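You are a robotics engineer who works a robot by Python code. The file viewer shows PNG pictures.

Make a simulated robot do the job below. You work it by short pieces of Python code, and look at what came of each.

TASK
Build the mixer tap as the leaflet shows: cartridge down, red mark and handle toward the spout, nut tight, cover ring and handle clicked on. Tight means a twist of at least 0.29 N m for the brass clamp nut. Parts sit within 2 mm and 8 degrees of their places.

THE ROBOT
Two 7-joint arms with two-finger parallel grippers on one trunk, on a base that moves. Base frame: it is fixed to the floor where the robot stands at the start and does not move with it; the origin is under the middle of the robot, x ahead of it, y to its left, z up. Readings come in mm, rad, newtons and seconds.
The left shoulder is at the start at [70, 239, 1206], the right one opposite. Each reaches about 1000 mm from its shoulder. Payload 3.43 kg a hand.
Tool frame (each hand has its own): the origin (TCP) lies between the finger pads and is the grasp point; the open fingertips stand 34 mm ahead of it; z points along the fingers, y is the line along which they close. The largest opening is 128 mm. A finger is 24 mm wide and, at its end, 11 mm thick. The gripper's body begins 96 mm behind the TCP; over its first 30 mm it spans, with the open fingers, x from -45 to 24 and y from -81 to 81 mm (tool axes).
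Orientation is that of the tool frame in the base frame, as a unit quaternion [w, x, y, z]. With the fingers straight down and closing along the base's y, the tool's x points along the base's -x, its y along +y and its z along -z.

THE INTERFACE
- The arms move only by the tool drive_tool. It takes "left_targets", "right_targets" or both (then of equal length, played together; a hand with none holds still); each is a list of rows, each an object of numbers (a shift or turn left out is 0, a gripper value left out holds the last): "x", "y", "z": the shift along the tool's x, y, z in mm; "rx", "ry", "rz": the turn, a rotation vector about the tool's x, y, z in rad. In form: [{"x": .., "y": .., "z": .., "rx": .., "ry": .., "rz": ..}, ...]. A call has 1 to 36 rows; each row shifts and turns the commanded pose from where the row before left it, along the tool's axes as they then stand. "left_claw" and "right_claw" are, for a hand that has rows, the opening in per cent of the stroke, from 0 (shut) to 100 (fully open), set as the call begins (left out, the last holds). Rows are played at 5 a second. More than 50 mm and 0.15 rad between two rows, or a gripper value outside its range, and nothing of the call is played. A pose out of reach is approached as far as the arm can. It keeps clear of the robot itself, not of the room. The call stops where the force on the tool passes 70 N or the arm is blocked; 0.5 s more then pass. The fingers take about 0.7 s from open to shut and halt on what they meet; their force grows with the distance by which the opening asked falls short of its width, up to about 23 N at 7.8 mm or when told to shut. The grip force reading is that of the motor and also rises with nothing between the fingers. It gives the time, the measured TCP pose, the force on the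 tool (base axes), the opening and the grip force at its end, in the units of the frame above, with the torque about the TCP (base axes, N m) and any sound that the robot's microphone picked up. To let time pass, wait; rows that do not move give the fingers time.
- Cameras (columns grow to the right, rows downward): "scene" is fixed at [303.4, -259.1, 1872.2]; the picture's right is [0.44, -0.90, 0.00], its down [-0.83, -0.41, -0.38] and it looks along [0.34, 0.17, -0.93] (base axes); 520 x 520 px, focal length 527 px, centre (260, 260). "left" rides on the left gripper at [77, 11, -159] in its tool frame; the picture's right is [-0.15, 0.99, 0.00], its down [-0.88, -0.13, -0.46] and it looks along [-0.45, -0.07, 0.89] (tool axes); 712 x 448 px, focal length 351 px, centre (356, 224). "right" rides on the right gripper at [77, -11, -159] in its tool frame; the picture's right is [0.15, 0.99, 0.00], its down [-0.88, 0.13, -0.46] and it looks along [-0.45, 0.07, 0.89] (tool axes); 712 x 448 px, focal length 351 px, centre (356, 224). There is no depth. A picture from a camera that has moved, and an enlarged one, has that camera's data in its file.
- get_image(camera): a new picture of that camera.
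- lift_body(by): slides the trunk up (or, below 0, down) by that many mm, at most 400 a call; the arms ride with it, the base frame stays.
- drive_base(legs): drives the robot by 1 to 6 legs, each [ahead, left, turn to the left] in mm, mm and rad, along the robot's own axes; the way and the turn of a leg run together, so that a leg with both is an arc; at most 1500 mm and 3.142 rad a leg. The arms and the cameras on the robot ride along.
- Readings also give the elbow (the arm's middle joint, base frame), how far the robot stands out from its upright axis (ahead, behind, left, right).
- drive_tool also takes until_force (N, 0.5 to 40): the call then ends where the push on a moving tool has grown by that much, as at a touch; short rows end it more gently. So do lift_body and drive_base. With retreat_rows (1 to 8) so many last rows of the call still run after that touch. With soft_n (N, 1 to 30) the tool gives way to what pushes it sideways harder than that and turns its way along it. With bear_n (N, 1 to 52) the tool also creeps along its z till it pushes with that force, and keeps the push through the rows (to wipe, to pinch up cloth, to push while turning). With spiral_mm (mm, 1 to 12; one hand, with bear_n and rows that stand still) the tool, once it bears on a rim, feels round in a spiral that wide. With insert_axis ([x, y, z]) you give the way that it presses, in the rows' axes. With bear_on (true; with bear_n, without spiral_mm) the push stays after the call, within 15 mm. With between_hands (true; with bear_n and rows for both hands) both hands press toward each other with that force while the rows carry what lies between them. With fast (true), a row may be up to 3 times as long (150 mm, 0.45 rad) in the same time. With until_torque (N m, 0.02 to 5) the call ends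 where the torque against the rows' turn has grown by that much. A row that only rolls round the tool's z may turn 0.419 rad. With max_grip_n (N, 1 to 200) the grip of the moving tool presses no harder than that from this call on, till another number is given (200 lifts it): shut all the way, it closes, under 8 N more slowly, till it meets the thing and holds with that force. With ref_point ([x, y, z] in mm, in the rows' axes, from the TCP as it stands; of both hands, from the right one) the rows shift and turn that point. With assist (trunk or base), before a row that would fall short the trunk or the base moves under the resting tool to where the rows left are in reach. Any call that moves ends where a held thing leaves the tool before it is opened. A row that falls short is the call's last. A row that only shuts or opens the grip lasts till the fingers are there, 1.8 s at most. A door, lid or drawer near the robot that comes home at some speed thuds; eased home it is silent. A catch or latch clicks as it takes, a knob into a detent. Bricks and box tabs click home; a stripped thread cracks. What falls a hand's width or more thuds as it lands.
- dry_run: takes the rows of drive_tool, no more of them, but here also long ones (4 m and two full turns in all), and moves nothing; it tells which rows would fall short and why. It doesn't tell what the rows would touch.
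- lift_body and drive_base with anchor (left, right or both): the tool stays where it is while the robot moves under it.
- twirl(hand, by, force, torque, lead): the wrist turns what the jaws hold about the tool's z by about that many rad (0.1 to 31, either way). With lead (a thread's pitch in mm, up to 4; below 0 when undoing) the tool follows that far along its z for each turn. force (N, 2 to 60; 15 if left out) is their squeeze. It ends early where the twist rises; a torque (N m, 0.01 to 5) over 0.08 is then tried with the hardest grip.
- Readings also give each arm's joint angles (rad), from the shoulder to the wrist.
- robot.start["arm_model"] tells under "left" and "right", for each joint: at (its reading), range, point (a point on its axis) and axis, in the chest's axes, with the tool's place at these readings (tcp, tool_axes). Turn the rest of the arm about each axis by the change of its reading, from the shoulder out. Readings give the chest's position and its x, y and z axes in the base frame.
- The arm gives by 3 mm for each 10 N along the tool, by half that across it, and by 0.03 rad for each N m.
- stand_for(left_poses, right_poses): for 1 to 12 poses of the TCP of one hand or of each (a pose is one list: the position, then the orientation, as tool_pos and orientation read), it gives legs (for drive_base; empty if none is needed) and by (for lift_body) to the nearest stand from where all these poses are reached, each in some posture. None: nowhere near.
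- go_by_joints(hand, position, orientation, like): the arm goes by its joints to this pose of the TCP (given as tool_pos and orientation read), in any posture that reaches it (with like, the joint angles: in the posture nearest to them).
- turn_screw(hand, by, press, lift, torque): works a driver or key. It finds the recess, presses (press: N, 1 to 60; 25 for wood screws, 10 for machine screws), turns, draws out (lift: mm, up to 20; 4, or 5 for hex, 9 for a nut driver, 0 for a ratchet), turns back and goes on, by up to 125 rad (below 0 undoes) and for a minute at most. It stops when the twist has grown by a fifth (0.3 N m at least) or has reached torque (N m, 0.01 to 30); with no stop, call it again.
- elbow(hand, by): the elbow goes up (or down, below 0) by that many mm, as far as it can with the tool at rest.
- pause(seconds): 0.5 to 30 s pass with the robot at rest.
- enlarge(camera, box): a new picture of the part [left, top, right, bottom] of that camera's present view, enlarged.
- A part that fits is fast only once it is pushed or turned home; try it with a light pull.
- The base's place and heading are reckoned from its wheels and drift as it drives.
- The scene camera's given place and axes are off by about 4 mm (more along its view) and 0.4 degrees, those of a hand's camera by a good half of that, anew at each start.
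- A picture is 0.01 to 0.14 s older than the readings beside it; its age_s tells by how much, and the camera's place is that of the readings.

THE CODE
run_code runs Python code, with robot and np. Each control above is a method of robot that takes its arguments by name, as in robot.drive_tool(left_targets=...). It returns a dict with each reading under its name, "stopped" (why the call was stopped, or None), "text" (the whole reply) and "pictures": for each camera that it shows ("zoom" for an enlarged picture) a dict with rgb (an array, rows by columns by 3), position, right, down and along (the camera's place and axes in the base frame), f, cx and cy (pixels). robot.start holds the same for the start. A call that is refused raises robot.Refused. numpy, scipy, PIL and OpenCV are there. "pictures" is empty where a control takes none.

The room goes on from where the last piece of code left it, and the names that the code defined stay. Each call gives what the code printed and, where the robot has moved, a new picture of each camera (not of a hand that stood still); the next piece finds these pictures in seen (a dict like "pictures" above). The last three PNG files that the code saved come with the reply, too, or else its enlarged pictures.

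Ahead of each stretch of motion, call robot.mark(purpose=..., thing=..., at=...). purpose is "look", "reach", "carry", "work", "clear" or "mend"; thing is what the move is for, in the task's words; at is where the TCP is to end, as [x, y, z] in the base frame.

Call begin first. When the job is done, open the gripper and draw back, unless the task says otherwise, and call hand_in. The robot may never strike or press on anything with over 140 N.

Request:
begin()

```text
The code runs in /workdir/runs/start0.
clock: 0.0
left_tool_pos: [506.4, 128.6, 1142.7]
left_orientation: [-0.001, 0.0, 1.0, 0.001]
left_ft_force: [-0.1, -0.5, -0.3]
left_wrist_torque: [-0.05, 0.02, 0.02]
left_finger_gap: 127.9
left_grasp_force: 0.1
left_joint angles: [1.778, 0.581, -1.333, 1.986, -1.264, 1.813, -1.677]
left_elbow: [436.5, 447.1, 1290.5]
right_tool_pos: [437.8, -285.3, 1092.6]
right_orientation: [-0.001, 0.0, 1.0, -0.001]
right_ft_force: [0.6, 0.0, 0.4]
right_wrist_torque: [-0.01, -0.02, 0.01]
right_finger_gap: 127.9
right_grasp_force: 0.0
right_joint angles: [1.407, 0.949, -0.935, 2.283, -1.304, 2.009, -1.778]
right_elbow: [338.6, -569.5, 1183.0]
trunk travel left (down, up): [-686.0, 254.0]
robot x, y, heading: [0.7, -0.2, 0.002]
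stands out: [551.0, 299.0, 522.0, 654.0]
chest position: [4.5, -0.1, 1205.5]
chest axes: [[1.0, 0.0, -0.0039], [0.0, 1.0, 0.0006], [0.0039, -0.0006, 1.0]]
at 0 s; pictures: scene, right, left
```

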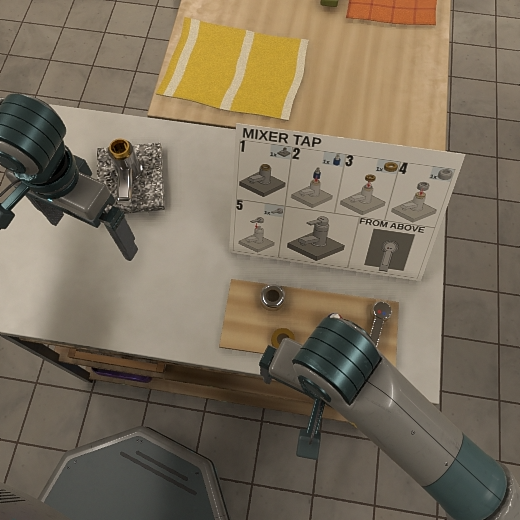

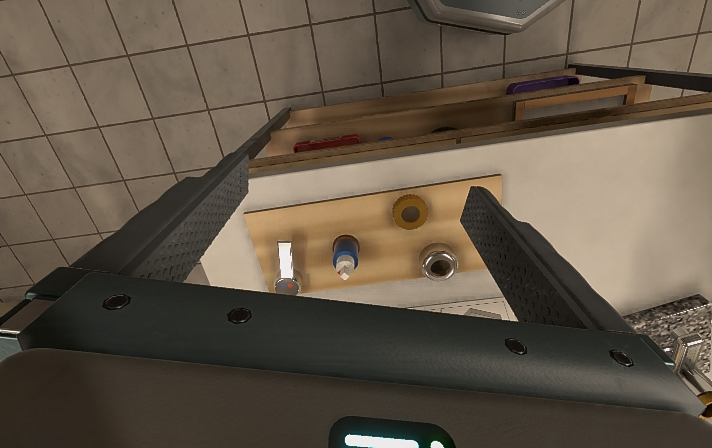

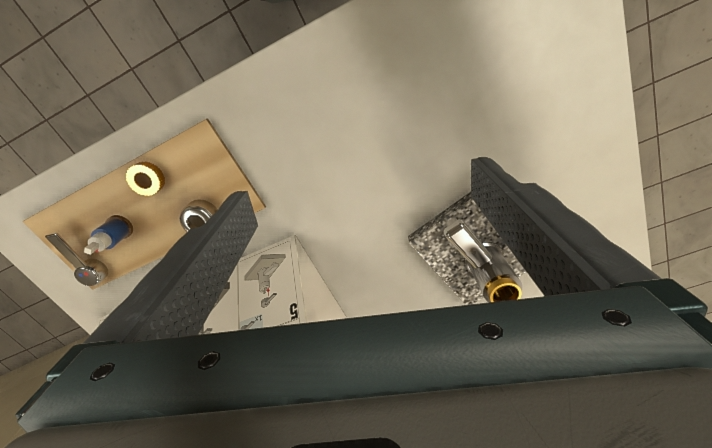

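```python
from PIL import Image
import json
def save(p,name):
    Image.fromarray(np.asarray(p['rgb']).astype(np.uint8)).save(name)
r=robot.enlarge(camera='scene',box=[225,115,470,290]); z=r['pictures']['zoom']; print(z['rgb'].shape, {k:v for k,v in z.items() if k!='rgb'}); save(z,'a.png')
r=robot.enlarge(camera='scene',box=[232,135,352,215]); save(r['pictures']['zoom'],'b.png')
r=robot.enlarge(camera='scene',box=[335,145,460,230]); save(r['pictures']['zoom'],'c.png')
print(robot.start.keys())
print(robot.start['arm_model'])
```

```text
(520, 520, 3) {'position': array([ 303.4, -259.1, 1872.2]), 'right': array([ 0.4447, -0.8957,  0.    ]), 'down': array([-0.8296, -0.412 , -0.3768]), 'along': array([ 0.3375,  0.1676, -0.9263]), 'f': 1119.3, 'cx': 74.3, 'cy': 382.0, 'age_s': 0.132}
dict_keys(['stopped', 'text', 'clock', 'left_tool_pos', 'left_orientation', 'left_ft_force', 'left_wrist_torque', 'left_finger_gap', 'left_grasp_force', 'left_joint angles', 'left_elbow', 'right_tool_pos', 'right_orientation', 'right_ft_force', 'right_wrist_torque', 'right_finger_gap', 'right_grasp_force', 'right_joint angles', 'right_elbow', 'trunk travel left (down, up)', 'robot x, y, heading', 'stands out', 'chest position', 'chest axes', 'pictures', 'arm_model'])
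{'left': {'at': [1.77919, 0.58172, -1.33361, 1.98653, -1.26414, 1.81427, -1.67744], 'range': [[-1.15192, 2.96706], [-0.40143, 2.56563], [-2.56563, 2.56563], [0.03491, 2.51327], [-2.86234, 2.86234], [-2.00713, 2.00713], [-3.00197, 3.00197]], 'point': [[65.3, 164.0, 0.5], [65.3, 240.2, 0.5], [170.3, 310.8, 23.0], [430.7, 449.1, 86.9], [472.3, 350.9, 122.8], [495.8, 130.1, 178.3], [496.1, 130.0, 123.3]], 'axis': [[0.0, -1.0, 0.0006], [-0.2107, 0.0006, 0.9776], [-0.8168, -0.5495, -0.1757], [0.331, -0.1969, -0.9229], [-0.1024, 0.9647, -0.2425], [0.9942, 0.1072, 0.0066], [-0.0067, 0.0008, 1.0]], 'slides': [False, False, False, False, False, False, False], 'tcp': [497.4, 129.9, -57.7], 'tool_axes': [[-1.0, -0.0007, -0.0067], [-0.0007, 1.0, -0.0008], [0.0067, -0.0008, -1.0]]}, 'right': {'at': [1.40674, 0.94876, -0.93497, 2.28324, -1.30411, 2.00905, -1.77884], 'range': [[-1.15192, 2.96706], [-0.40143, 2.56563], [-2.56563, 2.56563], [0.03491, 2.51327], [-2.86234, 2.86234], [-2.00713, 2.00713], [-3.00197, 3.00197]], 'point': [[65.3, -162.5, 0.7], [65.3, -238.7, 0.8], [139.3, -343.1, -11.1], [335.9, -571.6, -23.1], [385.8, -486.2, 30.6], [427.9, -283.3, 127.9], [428.3, -283.4, 72.9]], 'axis': [[0.0, -1.0, 0.0006], [-0.1595, -0.0006, -0.9872], [0.5752, -0.8128, -0.0924], [-0.3481, -0.3455, 0.8715], [0.1842, 0.8863, 0.4249], [-0.9784, 0.2065, -0.0066], [0.0066, -0.0008, -1.0]], 'slides': [False, False, False, False, False, False, False], 'tcp': [429.5, -283.5, -108.1], 'tool_axes': [[-1.0, 0.0, -0.0066], [0.0, 1.0, -0.0008], [0.0066, -0.0008, -1.0]]}}
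at 0 s; pictures: a.png, b.png, c.png
```

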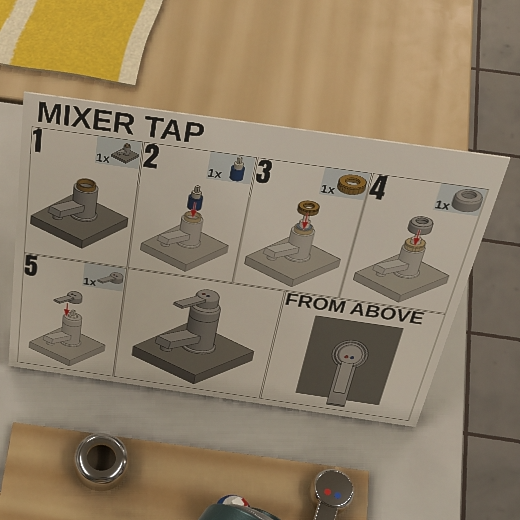

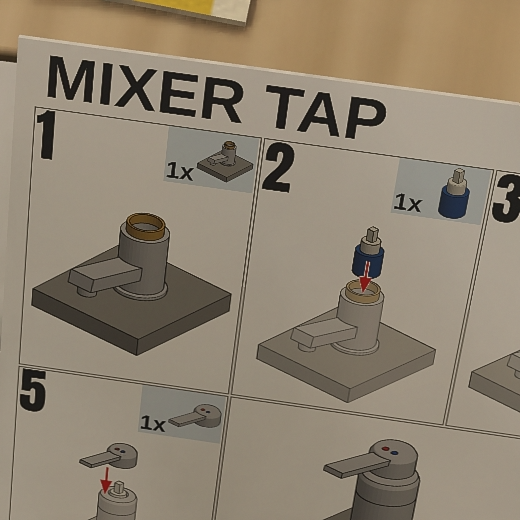

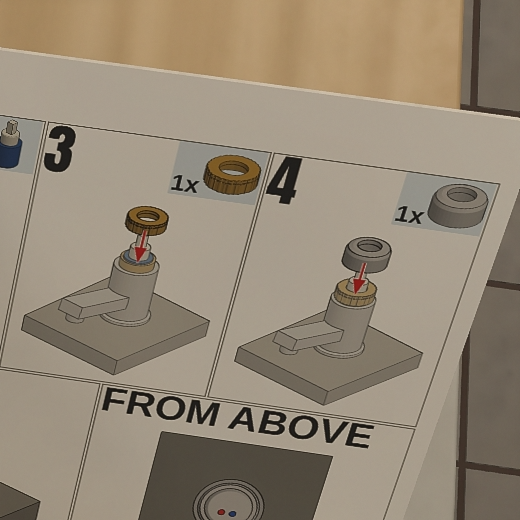

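```python
Z={}
def zoom(cam,box,name):
    r=robot.enlarge(camera=cam,box=box); z=r['pictures']['zoom']; Z[name]=z; save(z,name+'.png'); return z
zoom('scene',[85,125,175,215],'s_tap')
zoom('right',[255,170,475,310],'r_parts')
zoom('left',[400,185,560,315],'l_tap')
for k in Z: print(k,Z[k]['rgb'].shape,{kk:v for kk,v in Z[k].items() if kk!='rgb'})
```

```text
s_tap (520, 520, 3) {'position': array([ 303.4, -259.1, 1872.2]), 'right': array([ 0.4447, -0.8957,  0.    ]), 'down': array([-0.8296, -0.412 , -0.3768]), 'along': array([ 0.3375,  0.1676, -0.9263]), 'f': 3046.9, 'cx': 1011.1, 'cy': 780.0, 'age_s': 0.132}
r_parts (448, 712, 3) {'position': array([ 363.3, -296.6, 1250.9]), 'right': array([-0.1462,  0.9892,  0.0012]), 'down': array([0.8809, 0.1296, 0.4554]), 'along': array([ 0.4503,  0.0677, -0.8903]), 'f': 1122.1, 'cx': 327.2, 'cy': 172.8, 'age_s': 0.105}
l_tap (448, 712, 3) {'position': array([ 429.2,  139.8, 1303.3]), 'right': array([ 0.1459,  0.9893, -0.0014]), 'down': array([ 0.8808, -0.1292,  0.4555]), 'along': array([ 0.4505, -0.0677, -0.8902]), 'f': 1208.4, 'cx': -71.3, 'cy': 134.4, 'age_s': 0.136}
at 0 s; pictures: s_tap.png, r_parts.png, l_tap.png
```

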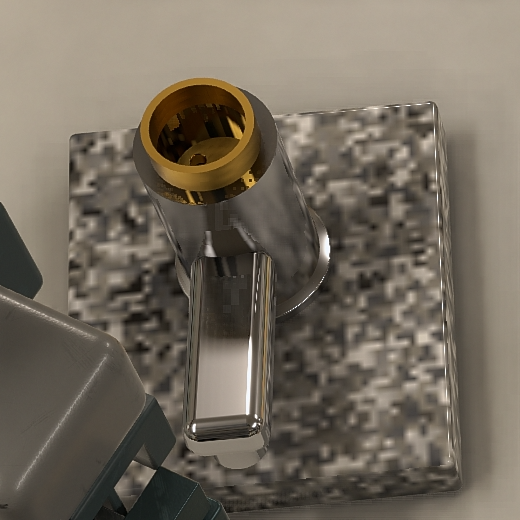

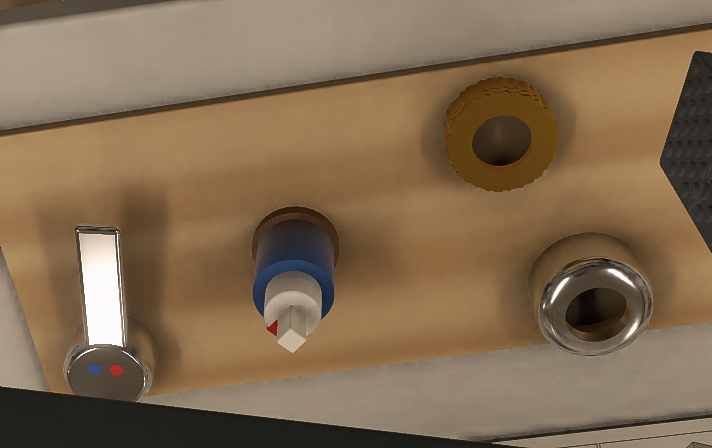

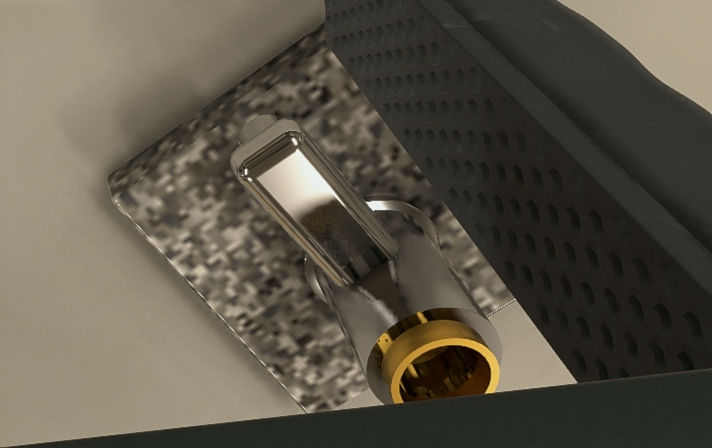

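```python
zoom('left',[30,150,230,300],'l_parts')
zoom('scene',[235,195,425,285],'s_leaf')
zoom('scene',[250,255,410,375],'s_parts')
```

```text
at 0 s; pictures: l_parts.png, s_leaf.png, s_parts.png
```

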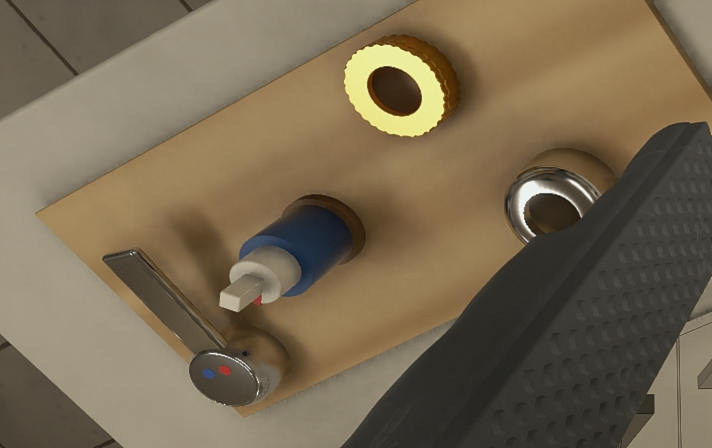

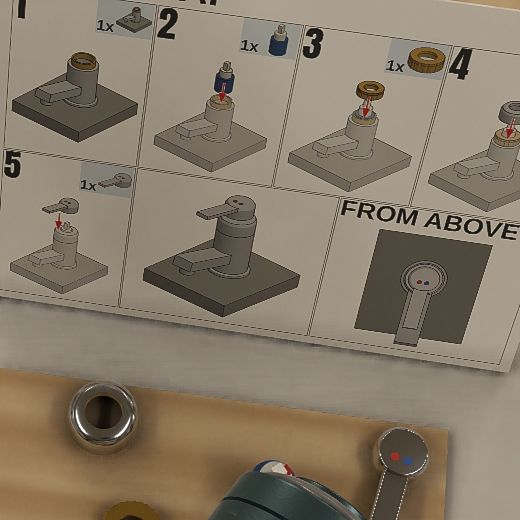

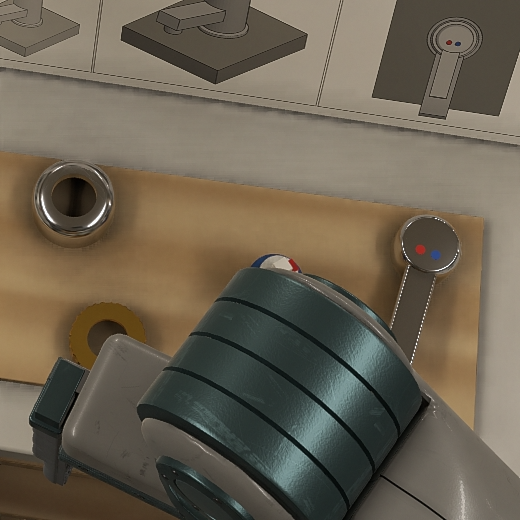

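```python
def ray(p,u,v):
    d=np.array(p['along'])+np.array(p['right'])*(u-p['cx'])/p['f']+np.array(p['down'])*(v-p['cy'])/p['f']
    return np.array(p['position'],float),d/np.linalg.norm(d)
def tri(*obs):
    A=np.zeros((3,3));b=np.zeros(3);R=[]
    for p,u,v in obs:
        o,d=ray(p,u,v);M=np.eye(3)-np.outer(d,d);A+=M;b+=M@o;R.append((o,M))
    x=np.linalg.solve(A,b)
    return x.round(1),[round(float(np.linalg.norm(M@(x-o))),1) for o,M in R]
def atz(p,u,v,z):
    o,d=ray(p,u,v);return o+d*(z-o[2])/d[2]
def proj(p,X):
    X=np.asarray(X,float)-p['position'];zz=X@p['along']
    return np.stack([p['cx']+p['f']*(X@p['right'])/zz,p['cy']+p['f']*(X@p['down'])/zz],-1)
print('nut',tri((Z['r_parts'],501,140),(Z['l_parts'],394,90)))
print('ring',tri((Z['r_parts'],596,313),(Z['s_parts'],72,196)))
print('stem',tri((Z['r_parts'],292,340),(Z['l_parts'],230,301)))
print('red dot',tri((Z['r_parts'],116.5,370),(Z['l_parts'],224.5,370),(Z['s_parts'],420.5,250)))
print('blue dot',tri((Z['r_parts'],94.5,369.5),(Z['l_parts'],208,374),(Z['s_parts'],435,255)))
print('tap top',tri((Z['s_tap'],197.5,126),(Z['l_tap'],445,380)))
print('granite corner',tri((Z['s_tap'],455,466),(Z['l_tap'],112,199)))
S=robot.start['pictures']
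print('board corner',tri((S['right'],244,213),(S['left'],24,221)), tri((S['right'],501,176),(S['left'],207,119),(S['scene'],219,347)))
zoom('right',[315,225,375,290],'r_cart');zoom('left',[75,205,140,265],'l_cart');zoom('scene',[100,130,142,172],'s_top')
```

```text
nut (array([ 556.3, -193.2,  820.1]), [1.3, 1.3])
ring (array([ 626.1, -131.4,  829.7]), [4.0, 4.0])
stem (array([ 628.6, -271.6,  881. ]), [1.3, 1.3])
red dot (array([ 690.3, -343.1,  833. ]), [2.7, 2.9, 3.2])
blue dot (array([ 691. , -352.7,  833.6]), [3.0, 3.0, 3.4])
tap top (array([740.5, 286.9, 942.7]), [1.4, 1.4])
granite corner (array([705. , 178.6, 837.9]), [3.4, 3.4])
board corner (array([ 598.5, -422.5,  801.6]), [2.0, 2.0]) (array([487.8, -78.5, 802.7]), [3.1, 2.4, 5.3])
at 0 s; pictures: r_cart.png, l_cart.png, s_top.png
```

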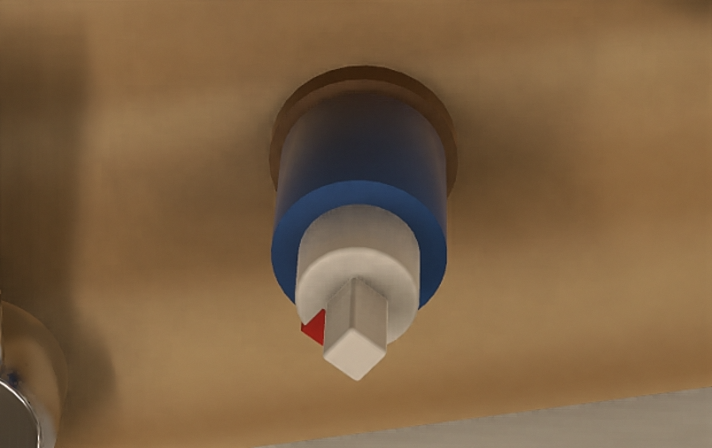

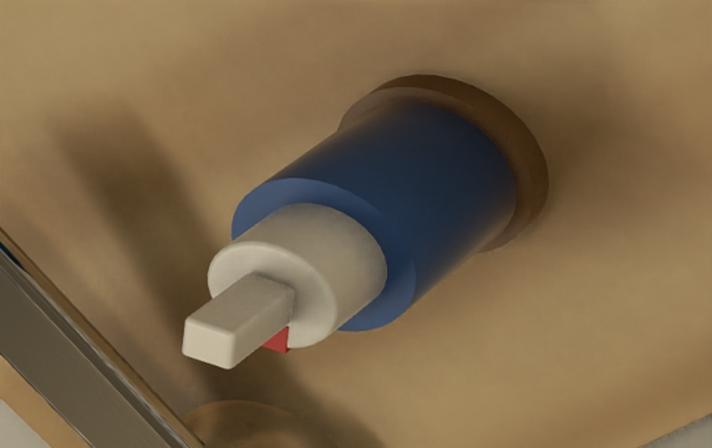

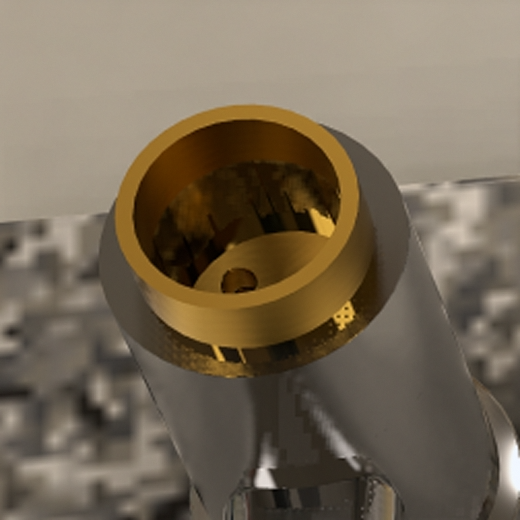

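```python
np.set_printoptions(suppress=True,precision=3,linewidth=160)
sc=S['scene']
for n,(u,v) in dict(edgeL=(0,332),edgeR=(440,403),leafL=(229,252),leafR=(423,280),backL=(70,105),backR=(236,127)).items(): print(n,atz(sc,u,v,795))
print('leaf corner',tri((sc,229,252),(S['left'],296,234)))
for z in (900,950,1000): print(z,atz(sc,237,123,z),atz(sc,464,154,z))
for (u,v) in [(70,134),(436,102),(455,466)]: print('granite',atz(Z['s_tap'],u,v,825))
rc,lc=Z['r_cart'],Z['l_cart']
print('stem top',tri((rc,355,354),(lc,208,343)))
print('collar top',tri((rc,357,303),(lc,272,295)))
print('blue top',tri((rc,359,255),(lc,323,255)))
print('hole',tri((rc,363,152),(lc,443,163)))
zt=881
print([atz(rc,u,v,zt) for u,v in [(353,328),(387,350),(358,380),(323,357)]])
print('red',[atz(rc,u,v,862) for u,v in [(322,308),(301,329),(324,346)]])
print('collar w',np.linalg.norm(atz(rc,295,303,862)-atz(rc,419,303,862)),'blue w',np.linalg.norm(atz(rc,271,255,843)-atz(rc,447,255,843)))
st=Z['s_top']
print('neck',np.linalg.norm(atz(st,115,210,943)-atz(st,359,200,943)),np.linalg.norm(atz(st,133,210,943)-atz(st,341,200,943)))
s=Z['s_tap']
print('spout',[atz(s,u,v,895) for u,v in [(192,260),(275,260),(184,430),(266,430)]])
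print('spout tip',tri((s,224,428),(Z['l_tap'],270,153)))
print(np.array([atz(sc,u,v,0) for u,v in [(145,427),(212,460),(62,455)]]))
rp=Z['r_parts']
print('nut d',np.linalg.norm(atz(rp,444,140,820)-atz(rp,559,140,820)),np.linalg.norm(atz(rp,472,140,820)-atz(rp,531,140,820)))
print('ring d',np.linalg.norm(atz(rp,537,305,825)-atz(rp,654,305,825)),np.linalg.norm(atz(rp,566,313,828)-atz(rp,627,313,828)))
print('handle d',np.linalg.norm(atz(rp,64,372,830)-atz(rp,150,372,830)))
```

```text
edgeL [308.924 350.066 795.   ]
edgeR [ 580.261 -520.747  795.   ]
leafL [682.457   5.931 795.   ]
leafR [ 811.292 -402.085  795.   ]
backL [859.604 548.4   795.   ]
backR [985.621 145.535 795.   ]
leaf corner (array([680.5,   3.6, 808.6]), [2.7, 2.7])
900 [929.62  109.027 900.   ] [1076.353 -368.889  900.   ]
950 [897.413  90.095 950.   ] [1036.6   -363.243  950.   ]
1000 [ 865.207   71.162 1000.   ] [ 996.848 -357.596 1000.   ]
granite [768.64  398.618 825.   ]
granite [848.057 273.343 825.   ]
granite [706.756 181.667 825.   ]
stem top (array([ 628.7, -271.8,  881.1]), [1.4, 1.4])
collar top (array([ 629.1, -271.7,  863.3]), [1.0, 1.0])
blue top (array([ 628.8, -271.9,  847.4]), [1.3, 1.3])
hole (array([ 628.9, -272. ,  807.5]), [1.3, 1.3])
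[array([ 621.368, -272.719,  881.   ]), array([ 625.352, -265.814,  881.   ]), array([ 632.902, -270.245,  881.   ]), array([ 628.654, -277.388,  881.   ])]
red [array([ 630.854, -278.047,  862.   ]), array([ 636.327, -281.47 ,  862.   ]), array([ 639.661, -276.537,  862.   ])]
collar w 23.98189174948442 blue w 35.31793777881013
neck 40.93094407904515 34.877925181372106
spout [array([710.987, 283.585, 895.   ]), array([724.72 , 255.925, 895.   ]), array([648.767, 247.828, 895.   ]), array([662.012, 221.152, 895.   ])]
spout tip (array([655. , 232.9, 903.9]), [2.7, 2.7])
[[263.725 157.107   0.   ]
 [272.629 -96.46    0.   ]
 [ 64.131 358.522   0.   ]]
nut d 48.88967821084384 25.08253047472831
ring d 53.1122496197472 27.60321289786052
handle d 39.826982792305756
at 0 s; pictures: none, as the robot has not moved
```

```python
from scipy.spatial.transform import Rotation as Rot
from scipy.optimize import least_squares
def Rdown(psi):
    a=np.radians(psi);x=np.array([np.cos(a),np.sin(a),0]);z=np.array([0,0,-1.]);return np.stack([x,np.cross(z,x),z],1)
def q2R(q): return Rot.from_quat([q[1],q[2],q[3],q[0]]).as_matrix()
def R2q(R): q=Rot.from_matrix(R).as_quat();return [q[3],q[0],q[1],q[2]]
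poses=[([629,-272,885],250),([629,-272,1000],250),([740,287,1050],130),([740,287,980],130),([556,-193,840],230),([740,287,968],230),([626,-131,842],200),([690,-348,845],180),([740,287,1020],210)]
print(robot.stand_for(right_poses=[list(map(float,p))+[float(v) for v in R2q(Rdown(a))] for p,a in poses])['text'])
AM=robot.start['arm_model']
def fk(q,hand='right'):
    m=AM[hand];R=np.eye(3);t=np.zeros(3);pts=[]
    for i in range(7):
        p=np.array(m['point'][i]);a=np.array(m['axis'][i]);a=a/np.linalg.norm(a)
        pts.append(R@p+t)
        Ri=Rot.from_rotvec(a*(q[i]-m['at'][i])).as_matrix()
        t=R@(p-Ri@p)+t;R=R@Ri
    return R@np.array(m['tcp'])+t,R@np.array(m['tool_axes']).T,np.array(pts)
def ik(P,Rt,q0,hand='right'):
    rg=np.array(AM[hand]['range']);mid=rg.mean(1);hw=(rg[:,1]-rg[:,0])/2
    def f(q):
        p,R,_=fk(q,hand);return np.r_[p-P,300*Rot.from_matrix(R@Rt.T).as_rotvec(),1.0*(q-q0),2*((q-mid)/hw)**4]
    s=least_squares(f,np.clip(q0,rg[:,0]+1e-3,rg[:,1]-1e-3),bounds=(rg[:,0],rg[:,1]));return s.x,np.linalg.norm(s.fun[:6])
def Rz(a): return Rot.from_rotvec([0,0,a]).as_matrix()
for (bx,by,h,lift) in [(50,15,0.55,0),(40,50,0.5,0),(30,90,0.5,0),(30,90,0.6,0)]:
    print('stand',bx,by,h,lift)
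    q=np.array(AM['right']['at']);c=np.array([bx,by,0])+Rz(h)@np.array([4.5,0,1205.5+lift])
    for p,a in poses:
        q,e=ik(Rz(-h)@(np.array(p)-c),Rz(-h)@Rdown(a),q);print(p,a,q.round(2),round(e,1),(Rz(h)@fk(q)[2][3]+c).round())
    L={k:(Rz(h)@np.array(S['left'][k])) for k in ['position','right','down','along']};L['position']+=np.array([bx,by,lift]);L.update(f=351,cx=356,cy=224)
    print('left tcp',Rz(h)@np.array([506,129,1143])+[bx,by,lift],'tap in left',proj(L,[[740,287,943],[740,287,1000]]))
```

```text
legs: [[75.0, 75.0, 0.0], [0.0, 0.0, 0.524]]
by: 0.0
stand 50 15 0.55 0
[629, -272, 885] 250 [-0.72  2.57 -0.64  2.18 -2.5  -0.1  -2.14] 0.1 [ 576. -235. 1453.]
[629, -272, 1000] 250 [-0.4   2.57 -0.81  2.21 -2.86 -0.25 -1.9 ] 54.2 [ 497. -288. 1518.]
[740, 287, 1050] 130 [-1.15  2.57  1.13  1.58 -1.23  1.2  -0.83] 89.3 [ 640. -148. 1348.]
[740, 287, 980] 130 [-1.15  2.57  0.98  1.64 -1.24  1.03 -0.82] 102.8 [ 641. -149. 1343.]
[556, -193, 840] 230 [-0.68  1.57  0.2   2.4  -1.93  1.26 -2.58] 0.1 [ 483. -502. 1191.]
[740, 287, 968] 230 [-1.15  2.57  0.96  1.65 -1.25  1.   -2.56] 106.0 [ 642. -150. 1343.]
[626, -131, 842] 200 [-0.9   2.09  0.23  2.2  -1.75  0.8  -1.94] 0.0 [ 589. -367. 1317.]
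[690, -348, 845] 180 [-0.24  1.93 -0.56  1.87 -1.38  0.71 -2.44] 0.0 [ 497. -468. 1332.]
[740, 287, 1020] 210 [-1.15  2.57  1.06  1.6  -1.23  1.13 -2.22] 94.0 [ 641. -149. 1346.]
left tcp [ 413.951  389.455 1143.   ] tap in left [[192.382 324.497]
 [172.729 358.027]]
stand 40 50 0.5 0
[629, -272, 885] 250 [-0.74  2.57 -0.63  2.09 -2.7  -0.17 -1.98] 0.2 [ 557. -224. 1448.]
[629, -272, 1000] 250 [-0.43  2.57 -0.8   2.11 -2.86 -0.33 -1.93] 53.0 [ 482. -269. 1512.]
[740, 287, 1050] 130 [-1.15  2.57  1.13  1.58 -1.23  1.2  -0.87] 88.6 [ 621. -142. 1348.]
[740, 287, 980] 130 [-1.15  2.57  0.98  1.64 -1.24  1.03 -0.86] 102.1 [ 623. -144. 1343.]
[556, -193, 840] 230 [-0.66  2.13 -0.23  2.33 -1.96  0.59 -2.41] 0.0 [ 532. -372. 1362.]
[740, 287, 968] 230 [-1.15  2.57  0.96  1.65 -1.25  1.   -2.6 ] 105.3 [ 623. -144. 1343.]
[626, -131, 842] 200 [-0.9   2.09  0.22  2.15 -1.7   0.79 -2.07] 0.0 [ 559. -359. 1318.]
[690, -348, 845] 180 [-0.27  1.87 -0.45  1.77 -1.37  0.82 -2.55] 0.0 [ 465. -461. 1307.]
[740, 287, 1020] 210 [-1.15  2.57  1.07  1.61 -1.24  1.13 -2.26] 93.3 [ 622. -143. 1346.]
left tcp [ 422.211  405.797 1143.   ] tap in left [[192.548 323.02 ]
 [172.86  356.467]]
stand 30 90 0.5 0
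[629, -272, 885] 250 [-0.75  2.55 -0.72  2.02 -2.56 -0.25 -2.18] 0.1 [ 550. -192. 1440.]
[629, -272, 1000] 250 [-0.46  2.57 -0.86  2.02 -2.86 -0.42 -1.97] 40.6 [ 477. -227. 1508.]
[740, 287, 1050] 130 [-1.15  2.57  1.11  1.54 -1.22  1.25 -0.92] 60.6 [ 611. -102. 1347.]
[740, 287, 980] 130 [-1.15  2.57  0.96  1.61 -1.22  1.06 -0.91] 74.4 [ 613. -104. 1343.]
[556, -193, 840] 230 [-0.62  2.21 -0.41  2.28 -1.94  0.4  -2.48] 0.0 [ 521. -313. 1390.]
[740, 287, 968] 230 [-1.15  2.57  0.93  1.62 -1.23  1.03 -2.65] 77.7 [ 613. -104. 1342.]
[626, -131, 842] 200 [-0.8   1.98  0.15  2.11 -1.67  0.84 -2.22] 0.0 [ 522. -359. 1305.]
[690, -348, 845] 180 [-0.17  1.84 -0.55  1.68 -1.31  0.85 -2.69] 0.0 [ 444. -432. 1298.]
[740, 287, 1020] 210 [-1.15  2.57  1.04  1.57 -1.22  1.17 -2.31] 65.4 [ 612. -103. 1345.]
left tcp [ 412.211  445.797 1143.   ] tap in left [[161.343 320.453]
 [137.798 353.749]]
stand 30 90 0.6 0
[629, -272, 885] 250 [-0.67  2.45 -0.86  2.04 -2.5  -0.24 -2.29] 0.1 [ 561. -189. 1442.]
[629, -272, 1000] 250 [-0.41  2.57 -1.01  2.04 -2.86 -0.43 -1.98] 22.3 [ 492. -194. 1516.]
[740, 287, 1050] 130 [-1.15  2.57  1.06  1.44 -1.18  1.34 -0.93] 12.7 [ 628.  -44. 1346.]
[740, 287, 980] 130 [-1.15  2.57  0.89  1.53 -1.17  1.12 -0.92] 27.3 [ 630.  -46. 1341.]
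[556, -193, 840] 230 [-0.97  1.15  0.75  2.31 -1.92  1.54 -3.  ] 0.1 [ 353. -462. 1098.]
[740, 287, 968] 230 [-1.15  2.57  0.86  1.54 -1.17  1.09 -2.66] 30.8 [ 630.  -46. 1340.]
[626, -131, 842] 200 [-0.71  1.48  0.37  2.15 -1.82  1.33 -2.32] 0.0 [ 469. -417. 1167.]
[690, -348, 845] 180 [-0.79  1.14  0.83  1.69 -1.87  1.6  -2.74] 0.0 [ 368. -452. 1080.]
[740, 287, 1020] 210 [-1.15  2.57  0.99  1.48 -1.18  1.25 -2.32] 17.7 [ 629.  -45. 1343.]
left tcp [ 374.781  482.177 1143.   ] tap in left [[104.669 314.785]
 [ 73.97  347.738]]
at 0 s; pictures: scene
```

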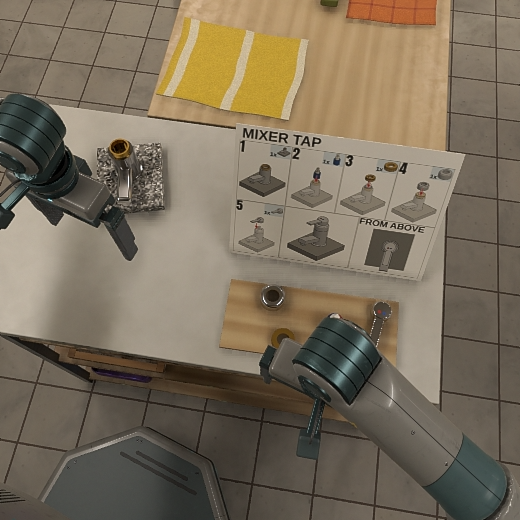

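```python
n=np.array([.955,.297,0])
for uv in [(290,110),(570,65)]: X=atz(S['right'],*uv,0);print('leg',X,X@n)
print('base corner',tri((S['right'],418,12),(sc,212,460)),tri((S['right'],503,33),(sc,145,427)))
poses=[([629,-272,885],225),([629,-272,1000],225),([740,287,1050],105),([740,287,980],105),([556,-193,1000],215),([556,-193,840],215),([740,287,968],215),([626,-131,842],200),([690,-348,845],180),([740,287,1020],210)]
for (bx,by,h,lift) in [(50,110,0.55,0),(45,125,0.45,0),(45,125,0.45,100),(35,160,0.4,100)]:
    print('stand',bx,by,h,lift)
    q=np.array(AM['right']['at']);c=np.array([bx,by,0])+Rz(h)@np.array([4.5,0,1205.5+lift])
    p0=Rz(h)@fk(q)[0]+c;a0=180+np.degrees(h);print('right tcp',p0)
    for p,a in poses:
        for s_ in np.linspace(0,1,7)[1:]:
            q,e=ik(Rz(-h)@(p0+(np.array(p)-p0)*s_-c),Rz(-h)@Rdown(a0+(a-a0)*s_),q)
        p0=np.array(p);a0=a
        print(p,a,q.round(2),round(e,1),(Rz(h)@fk(q)[2][3]+c).round())
    L={k:(Rz(h)@np.array(S['left'][k])) for k in ['position','right','down','along']};L['position']+=np.array([bx,by,lift]);L.update(f=351,cx=356,cy=224)
    print('left tcp',Rz(h)@np.array([506,129,1143])+[bx,by,lift],'tap in left',proj(L,[[740,287,943],[740,287,1000]]))
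```

```text
leg [ 593.911 -490.025    0.   ] 421.6479846835459
leg [319.595 402.511   0.   ] 424.75934110211654
base corner (array([ 264.1, -117. ,   75.9]), [17.0, 17.0]) (array([263.3, 158.3,  -5.8]), [0.3, 0.3])
stand 50 110 0.55 0
right tcp [ 568.177   95.156 1097.4  ]
[629, -272, 885] 225 [-0.    2.07 -0.86  2.12 -1.57  0.62 -3.  ] 21.5 [ 456. -377. 1388.]
[629, -272, 1000] 225 [ 1.57  1.87 -1.49  2.17 -1.57  1.68 -3.  ] 39.6 [ 370. -465. 1209.]
[740, 287, 1050] 105 [ 1.85  0.57 -1.83  1.46 -1.33  1.5  -0.43] 0.0 [ 653.  -39. 1303.]
[740, 287, 980] 105 [ 1.72  0.58 -1.8   1.48 -1.43  1.44 -0.4 ] 0.0 [ 661.  -39. 1256.]
[556, -193, 1000] 215 [ 1.35  1.91 -1.31  2.39 -1.48  1.55 -2.71] 0.0 [ 358. -467. 1240.]
[556, -193, 840] 215 [ 0.4   1.84 -1.1   2.33 -1.88  0.91 -2.53] 0.0 [ 438. -426. 1291.]
[740, 287, 968] 215 [ 1.66  0.59 -1.73  1.48 -1.49  1.47 -2.32] 0.0 [ 663.  -41. 1235.]
[626, -131, 842] 200 [ 1.17  1.59 -1.58  2.18 -1.81  1.23 -2.31] 0.0 [ 478. -411. 1197.]
[690, -348, 845] 180 [ 0.81  1.8  -1.38  1.71 -1.47  1.01 -2.7 ] 0.0 [ 418. -442. 1258.]
[740, 287, 1020] 210 [ 1.75  0.58 -1.75  1.47 -1.41  1.51 -2.24] 0.0 [ 659.  -41. 1271.]
left tcp [ 413.951  484.455 1143.   ] tap in left [[119.349 302.69 ]
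 [ 89.776 334.893]]
stand 45 125 0.45 0
right tcp [ 559.107   58.498 1097.4  ]
[629, -272, 885] 225 [-0.19  2.02 -0.57  2.08 -1.57  0.71 -3.  ] 26.4 [ 435. -388. 1369.]
[629, -272, 1000] 225 [ 1.35  1.74 -1.31  2.12 -1.57  1.63 -3.  ] 42.8 [ 364. -461. 1223.]
[740, 287, 1050] 105 [ 1.84  0.45 -1.83  1.37 -1.3   1.49 -0.5 ] 0.0 [ 629.  -32. 1305.]
[740, 287, 980] 105 [ 1.71  0.46 -1.8   1.39 -1.41  1.43 -0.48] 0.0 [ 637.  -33. 1257.]
[556, -193, 1000] 215 [ 1.49  1.76 -1.4   2.33 -1.5   1.62 -2.72] 0.0 [ 355. -464. 1216.]
[556, -193, 840] 215 [ 0.61  1.69 -1.13  2.27 -1.84  1.11 -2.64] 0.0 [ 397. -446. 1233.]
[740, 287, 968] 215 [ 1.66  0.46 -1.74  1.39 -1.47  1.46 -2.39] 0.0 [ 639.  -34. 1237.]
[626, -131, 842] 200 [ 1.26  1.46 -1.62  2.12 -1.79  1.28 -2.36] 0.0 [ 462. -408. 1181.]
[690, -348, 845] 180 [ 0.89  1.66 -1.32  1.64 -1.54  1.15 -2.71] 0.0 [ 397. -447. 1218.]
[740, 287, 1020] 210 [ 1.75  0.46 -1.75  1.38 -1.39  1.5  -2.31] 0.0 [ 635.  -34. 1273.]
left tcp [ 444.516  461.25  1143.   ] tap in left [[162.967 307.273]
 [139.031 339.776]]
stand 45 125 0.45 100
right tcp [ 559.107   58.498 1197.4  ]
[629, -272, 885] 225 [-0.7   2.04 -0.38  1.93 -1.57  0.41 -3.  ] 9.3 [ 507. -347. 1427.]
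[629, -272, 1000] 225 [-0.1   2.   -0.59  2.09 -1.57  0.79 -3.  ] 29.4 [ 422. -398. 1467.]
[740, 287, 1050] 105 [-1.15  2.57  0.91  1.68 -1.25  0.99 -0.46] 77.7 [ 618.  -99. 1441.]
[740, 287, 980] 105 [-1.15  2.57  0.77  1.74 -1.29  0.81 -0.44] 105.0 [ 619. -101. 1437.]
[556, -193, 1000] 215 [-0.16  2.06 -0.53  2.32 -1.65  0.74 -2.62] 0.0 [ 431. -382. 1487.]
[556, -193, 840] 215 [-0.27  1.52 -0.44  2.13 -2.04  1.02 -2.6 ] 0.0 [ 415. -436. 1264.]
[740, 287, 968] 215 [ 1.47  0.45 -1.69  1.35 -1.62  1.39 -2.39] 0.0 [ 638.  -30. 1265.]
[626, -131, 842] 200 [ 1.03  1.37 -1.63  1.99 -1.94  1.09 -2.33] 0.0 [ 482. -388. 1244.]
[690, -348, 845] 180 [ 0.73  1.54 -1.37  1.52 -1.56  0.94 -2.72] 0.0 [ 428. -430. 1279.]
[740, 287, 1020] 210 [ 1.56  0.46 -1.71  1.38 -1.55  1.43 -2.3 ] 0.0 [ 640.  -33. 1301.]
left tcp [ 444.516  461.25  1243.   ] tap in left [[194.292 264.736]
 [177.806 287.123]]
stand 35 160 0.4 100
right tcp [ 545.141   67.887 1197.4  ]
[629, -272, 885] 225 [-0.8   2.1  -0.33  1.89 -1.57  0.35 -3.  ] 24.2 [ 494. -312. 1430.]
[629, -272, 1000] 225 [-0.28  2.07 -0.49  2.05 -1.57  0.68 -3.  ] 44.9 [ 415. -354. 1484.]
[740, 287, 1050] 105 [-1.15  2.57  0.91  1.68 -1.25  0.99 -0.52] 78.4 [ 596.  -92. 1441.]
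[740, 287, 980] 105 [-1.15  2.57  0.77  1.74 -1.28  0.81 -0.5 ] 105.7 [ 597.  -94. 1437.]
[556, -193, 1000] 215 [-0.14  2.01 -0.5   2.23 -1.57  0.8  -2.78] 0.0 [ 393. -375. 1470.]
[556, -193, 840] 215 [-0.96  1.94 -0.06  2.05 -1.97  0.56 -2.47] 0.0 [ 480. -345. 1368.]
[740, 287, 968] 215 [-1.15  2.57  0.74  1.75 -1.29  0.78 -2.41] 111.2 [ 597.  -95. 1437.]
[626, -131, 842] 200 [-1.14  2.21  0.09  1.91 -1.71  0.44 -2.23] 0.0 [ 553. -253. 1385.]
[690, -348, 845] 180 [-1.1   1.84  0.16  1.4  -1.15  0.69 -2.94] 0.1 [ 465. -364. 1333.]
[740, 287, 1020] 210 [-1.15  2.57  0.84  1.7  -1.26  0.91 -2.34] 89.0 [ 596.  -93. 1439.]
left tcp [ 450.822  475.863 1243.   ] tap in left [[194.168 266.157]
 [177.709 288.635]]
at 0 s; pictures: none, as the robot has not moved
```

```python
robot.mark(purpose='reach',thing='cartridge',at=[567,142,1093])
r=robot.drive_base(legs=[[82,112,0.6]]);print(r['text']);last=r
```

```text
clock: 2.5
left_tool_pos: [387.9, 520.6, 1142.4]
left_orientation: [-0.001, -0.298, 0.954, -0.001]
left_ft_force: [-0.1, -0.4, 0.3]
left_wrist_torque: [-0.03, 0.03, 0.01]
left_finger_gap: 127.9
left_grasp_force: 0.1
left_joint angles: [1.778, 0.581, -1.333, 1.984, -1.264, 1.815, -1.679]
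left_elbow: [148.6, 743.2, 1292.0]
right_tool_pos: [567.3, 142.1, 1092.7]
right_orientation: [-0.001, -0.298, 0.955, 0.0]
right_ft_force: [0.0, 0.8, -0.2]
right_wrist_torque: [-0.03, 0.02, -0.01]
right_finger_gap: 127.9
right_grasp_force: 0.1
right_joint angles: [1.407, 0.949, -0.934, 2.283, -1.304, 2.009, -1.78]
right_elbow: [647.8, -150.2, 1179.3]
trunk travel left (down, up): [-686.0, 254.0]
robot x, y, heading: [47.2, 123.7, 0.604]
stands out: [552.0, 299.0, 522.0, 654.0]
chest position: [49.4, 128.9, 1206.0]
chest axes: [[0.8222, 0.5691, -0.0041], [-0.5691, 0.8223, 0.0002], [0.0035, 0.0022, 1.0]]
at 3 s; pictures: scene, right, left
```

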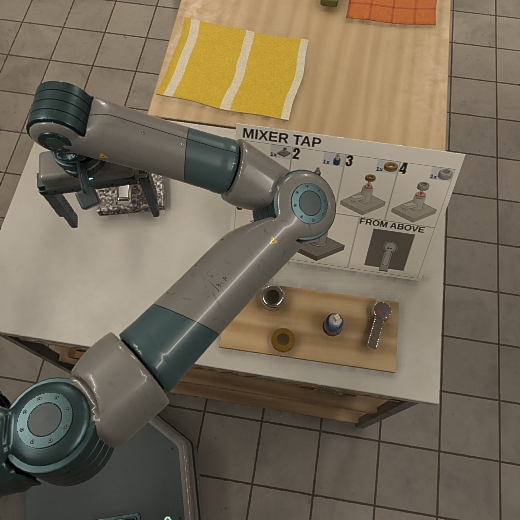

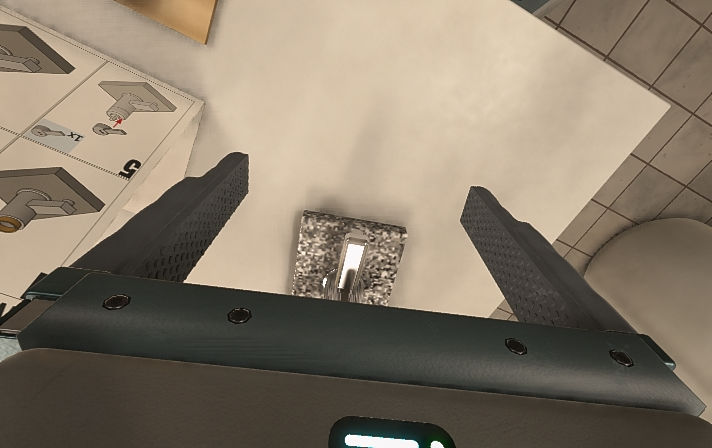

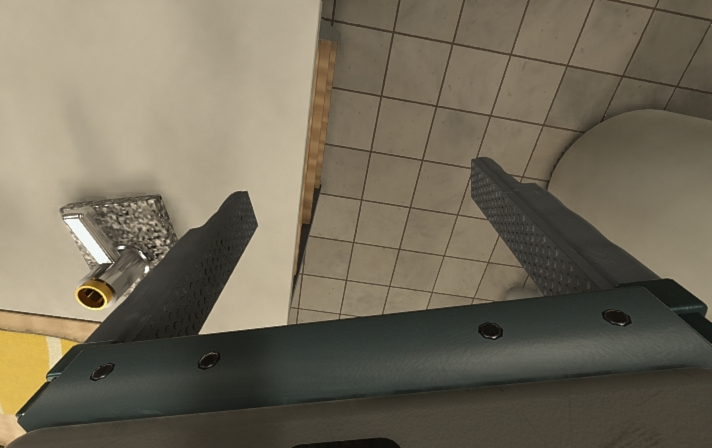

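```python
import cv2, pickle
from scipy.spatial.transform import Slerp
def pose(r=None,hand='right'):
    r=r or last
    return np.array(r[hand+'_tool_pos'],float),q2R(r[hand+'_orientation'])
def yaw(R): return np.degrees(np.arctan2(R[1,0],R[0,0]))%360
def zoom(cam,box,name,sv=True):
    r=robot.enlarge(camera=cam,box=[int(round(b)) for b in box]); z=dict(r['pictures']['zoom']); z['tool']=pose(); z['cam']=cam; Z[name]=z
    if sv: save(z,name+'.png')
    return z
def zoomat(cam,X,mm,name,sv=True):
    p=robot.get_image(camera=cam)['pictures'][cam];u,v=proj(p,X);d=(np.array(X)-p['position'])@p['along'];h=mm/2*p['f']/d;w=h if cam=='scene' else h*712/448
    H,W=p['rgb'].shape[:2]
    return zoom(cam,[max(0,u-w),max(0,v-h),min(W,u+w),min(H,v+h)],name,sv)
def rows_for(way,step=40,astep=0.14,start=None,smooth=0):
    """way: list of (pos, psi_deg unwrapped or None); tool vertical"""
    p0,R0=start or pose();a0=yaw(R0)
    if way[0][1] is not None and 'PSI' in globals(): a0+=360*round((PSI-a0)/360)
    P=[np.r_[p0,a0]]
    for w in way:
        p,a=w[0],w[1];st=w[2] if len(w)>2 else step
        e=np.r_[p,P[-1][3] if a is None else a];s=P[-1]
        k=int(max(1,np.ceil(np.linalg.norm(e[:3]-s[:3])/st),np.ceil(abs(np.radians(e[3]-s[3]))/astep)))
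        P+=[s+(e-s)*i/k for i in range(1,k+1)]
    P=np.array(P)
    for _ in range(smooth): P[1:-1]=0.25*P[:-2]+0.5*P[1:-1]+0.25*P[2:]
    rows=[];pp,Rp=p0,R0
    for x in P[1:]:
        R=Rdown(x[3]);d=Rp.T@(x[:3]-pp);w=Rot.from_matrix(Rp.T@R).as_rotvec()
        rows.append(dict(zip(['x','y','z','rx','ry','rz'],map(float,np.r_[d,w]))));pp,Rp=x[:3],R
    return rows,P[-1][3]
def brief(r):
    p,R=pose(r)
    print('t',r['clock'],'pos',p,'yaw %.2f'%yaw(R),'z',R[:,2],'F',r['right_ft_force'],'T',r['right_wrist_torque'],'gap',r['right_finger_gap'],'grip',r['right_grasp_force'],'stopped',r['stopped'])
    print(' q',r['right_joint angles'],'chest',r.get('chest position'))
    for l in r['text'].split('\n'):
        if not l.startswith(('clock','left_','right_','trunk travel','robot x','stands out','chest ')): print(' >',l)
def go(way,step=40,astep=0.14,smooth=0,**kw):
    global last,PSI
    rows,a=rows_for(way,step,astep,smooth=smooth)
    last=robot.drive_tool(right_targets=rows,**kw);PSI=a;brief(last);return last
PSI=214.6
P1={k:dict(v) for k,v in seen.items()}
zoom('right',[280,195,430,305],'r_spout',False)
zoomat('scene',[628,-260,830],330,'s_parts2')
zoom('left',[45,190,200,320],'l_tap2')
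save(Z['r_spout'],'r_spout.png')
rows,_=rows_for([([625,-200,1010],185),([629,-272,975],180)])
print(robot.dry_run(right_targets=rows)['text'])
```

```text
every row is in reach
at 3 s; pictures: scene, s_parts2.png, l_tap2.png, r_spout.png
```

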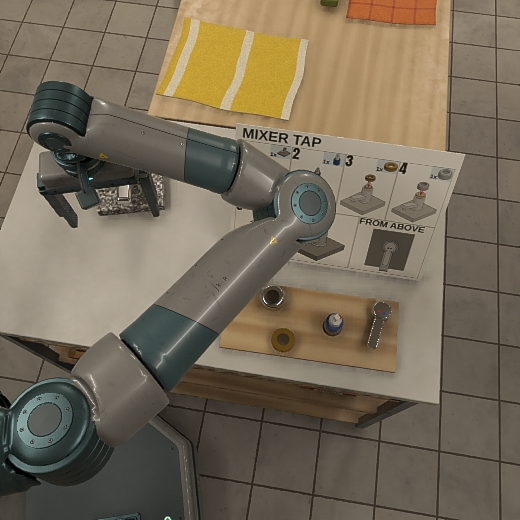

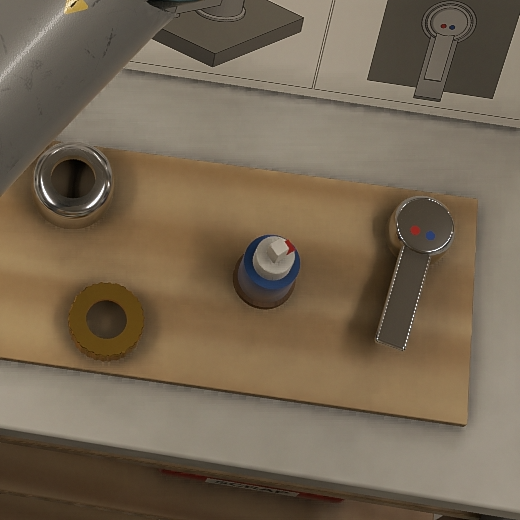

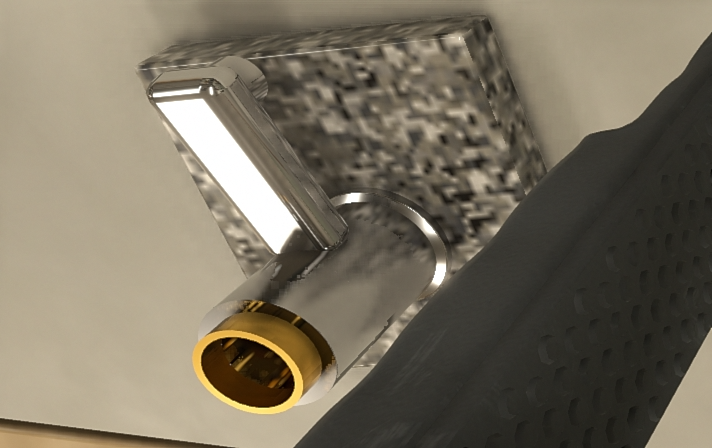

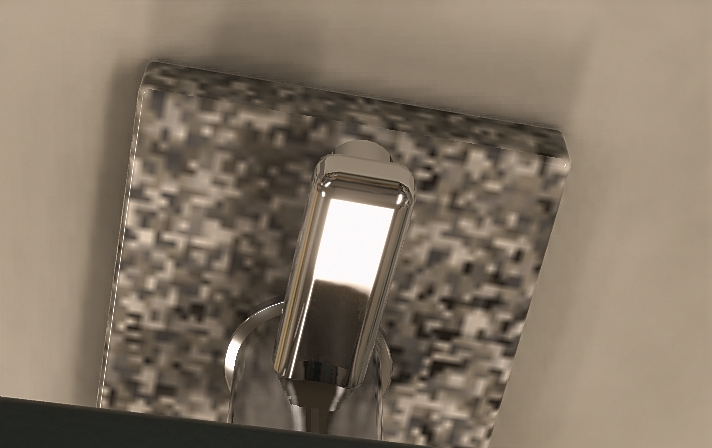

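```python
rs=Z['r_spout']
def ang(a,b): return np.degrees(np.arctan2(b[1]-a[1],b[0]-a[0]))%360
print('spout dir',ang(atz(rs,313,278,905),atz(rs,329,200,905)),ang(atz(rs,375,287,905),atz(rs,394,210,905)),'slab',ang(atz(rs,144,90,830),atz(rs,566,160,830))+90,ang(atz(rs,100,400,830),atz(rs,141,95,830)))
robot.mark(purpose='reach',thing='cartridge',at=[629,-272,884])
go([([612,-165,990],190)],right_claw=45)
P2={k:dict(v) for k,v in robot.get_image(camera='right')['pictures'].items()}
zoomat('right',[629,-272,850],90,'c1');zoomat('right',[556,-193,820],80,'n1');zoomat('right',[626,-131,825],80,'g1')
```

```text
spout dir 212.379868245896 211.57157582508793 slab 212.34333873299306 212.2199845202777
t 5.6 pos [ 609.  -168.   991.3] yaw 189.87 z [ 0.001 -0.006 -1.   ] F [0.6, 0.7, 0.0] T [0.04, -0.01, 0.02] gap 57.8 grip 0.1 stopped None
 q [1.257, 1.899, -1.272, 2.264, -1.497, 1.508, -2.332] chest [47.5, 126.5, 1205.7]
 > right joints allow a turn about the tool's z of: [5.236, -0.524]
at 6 s; pictures: scene, right, c1.png, n1.png, g1.png
```

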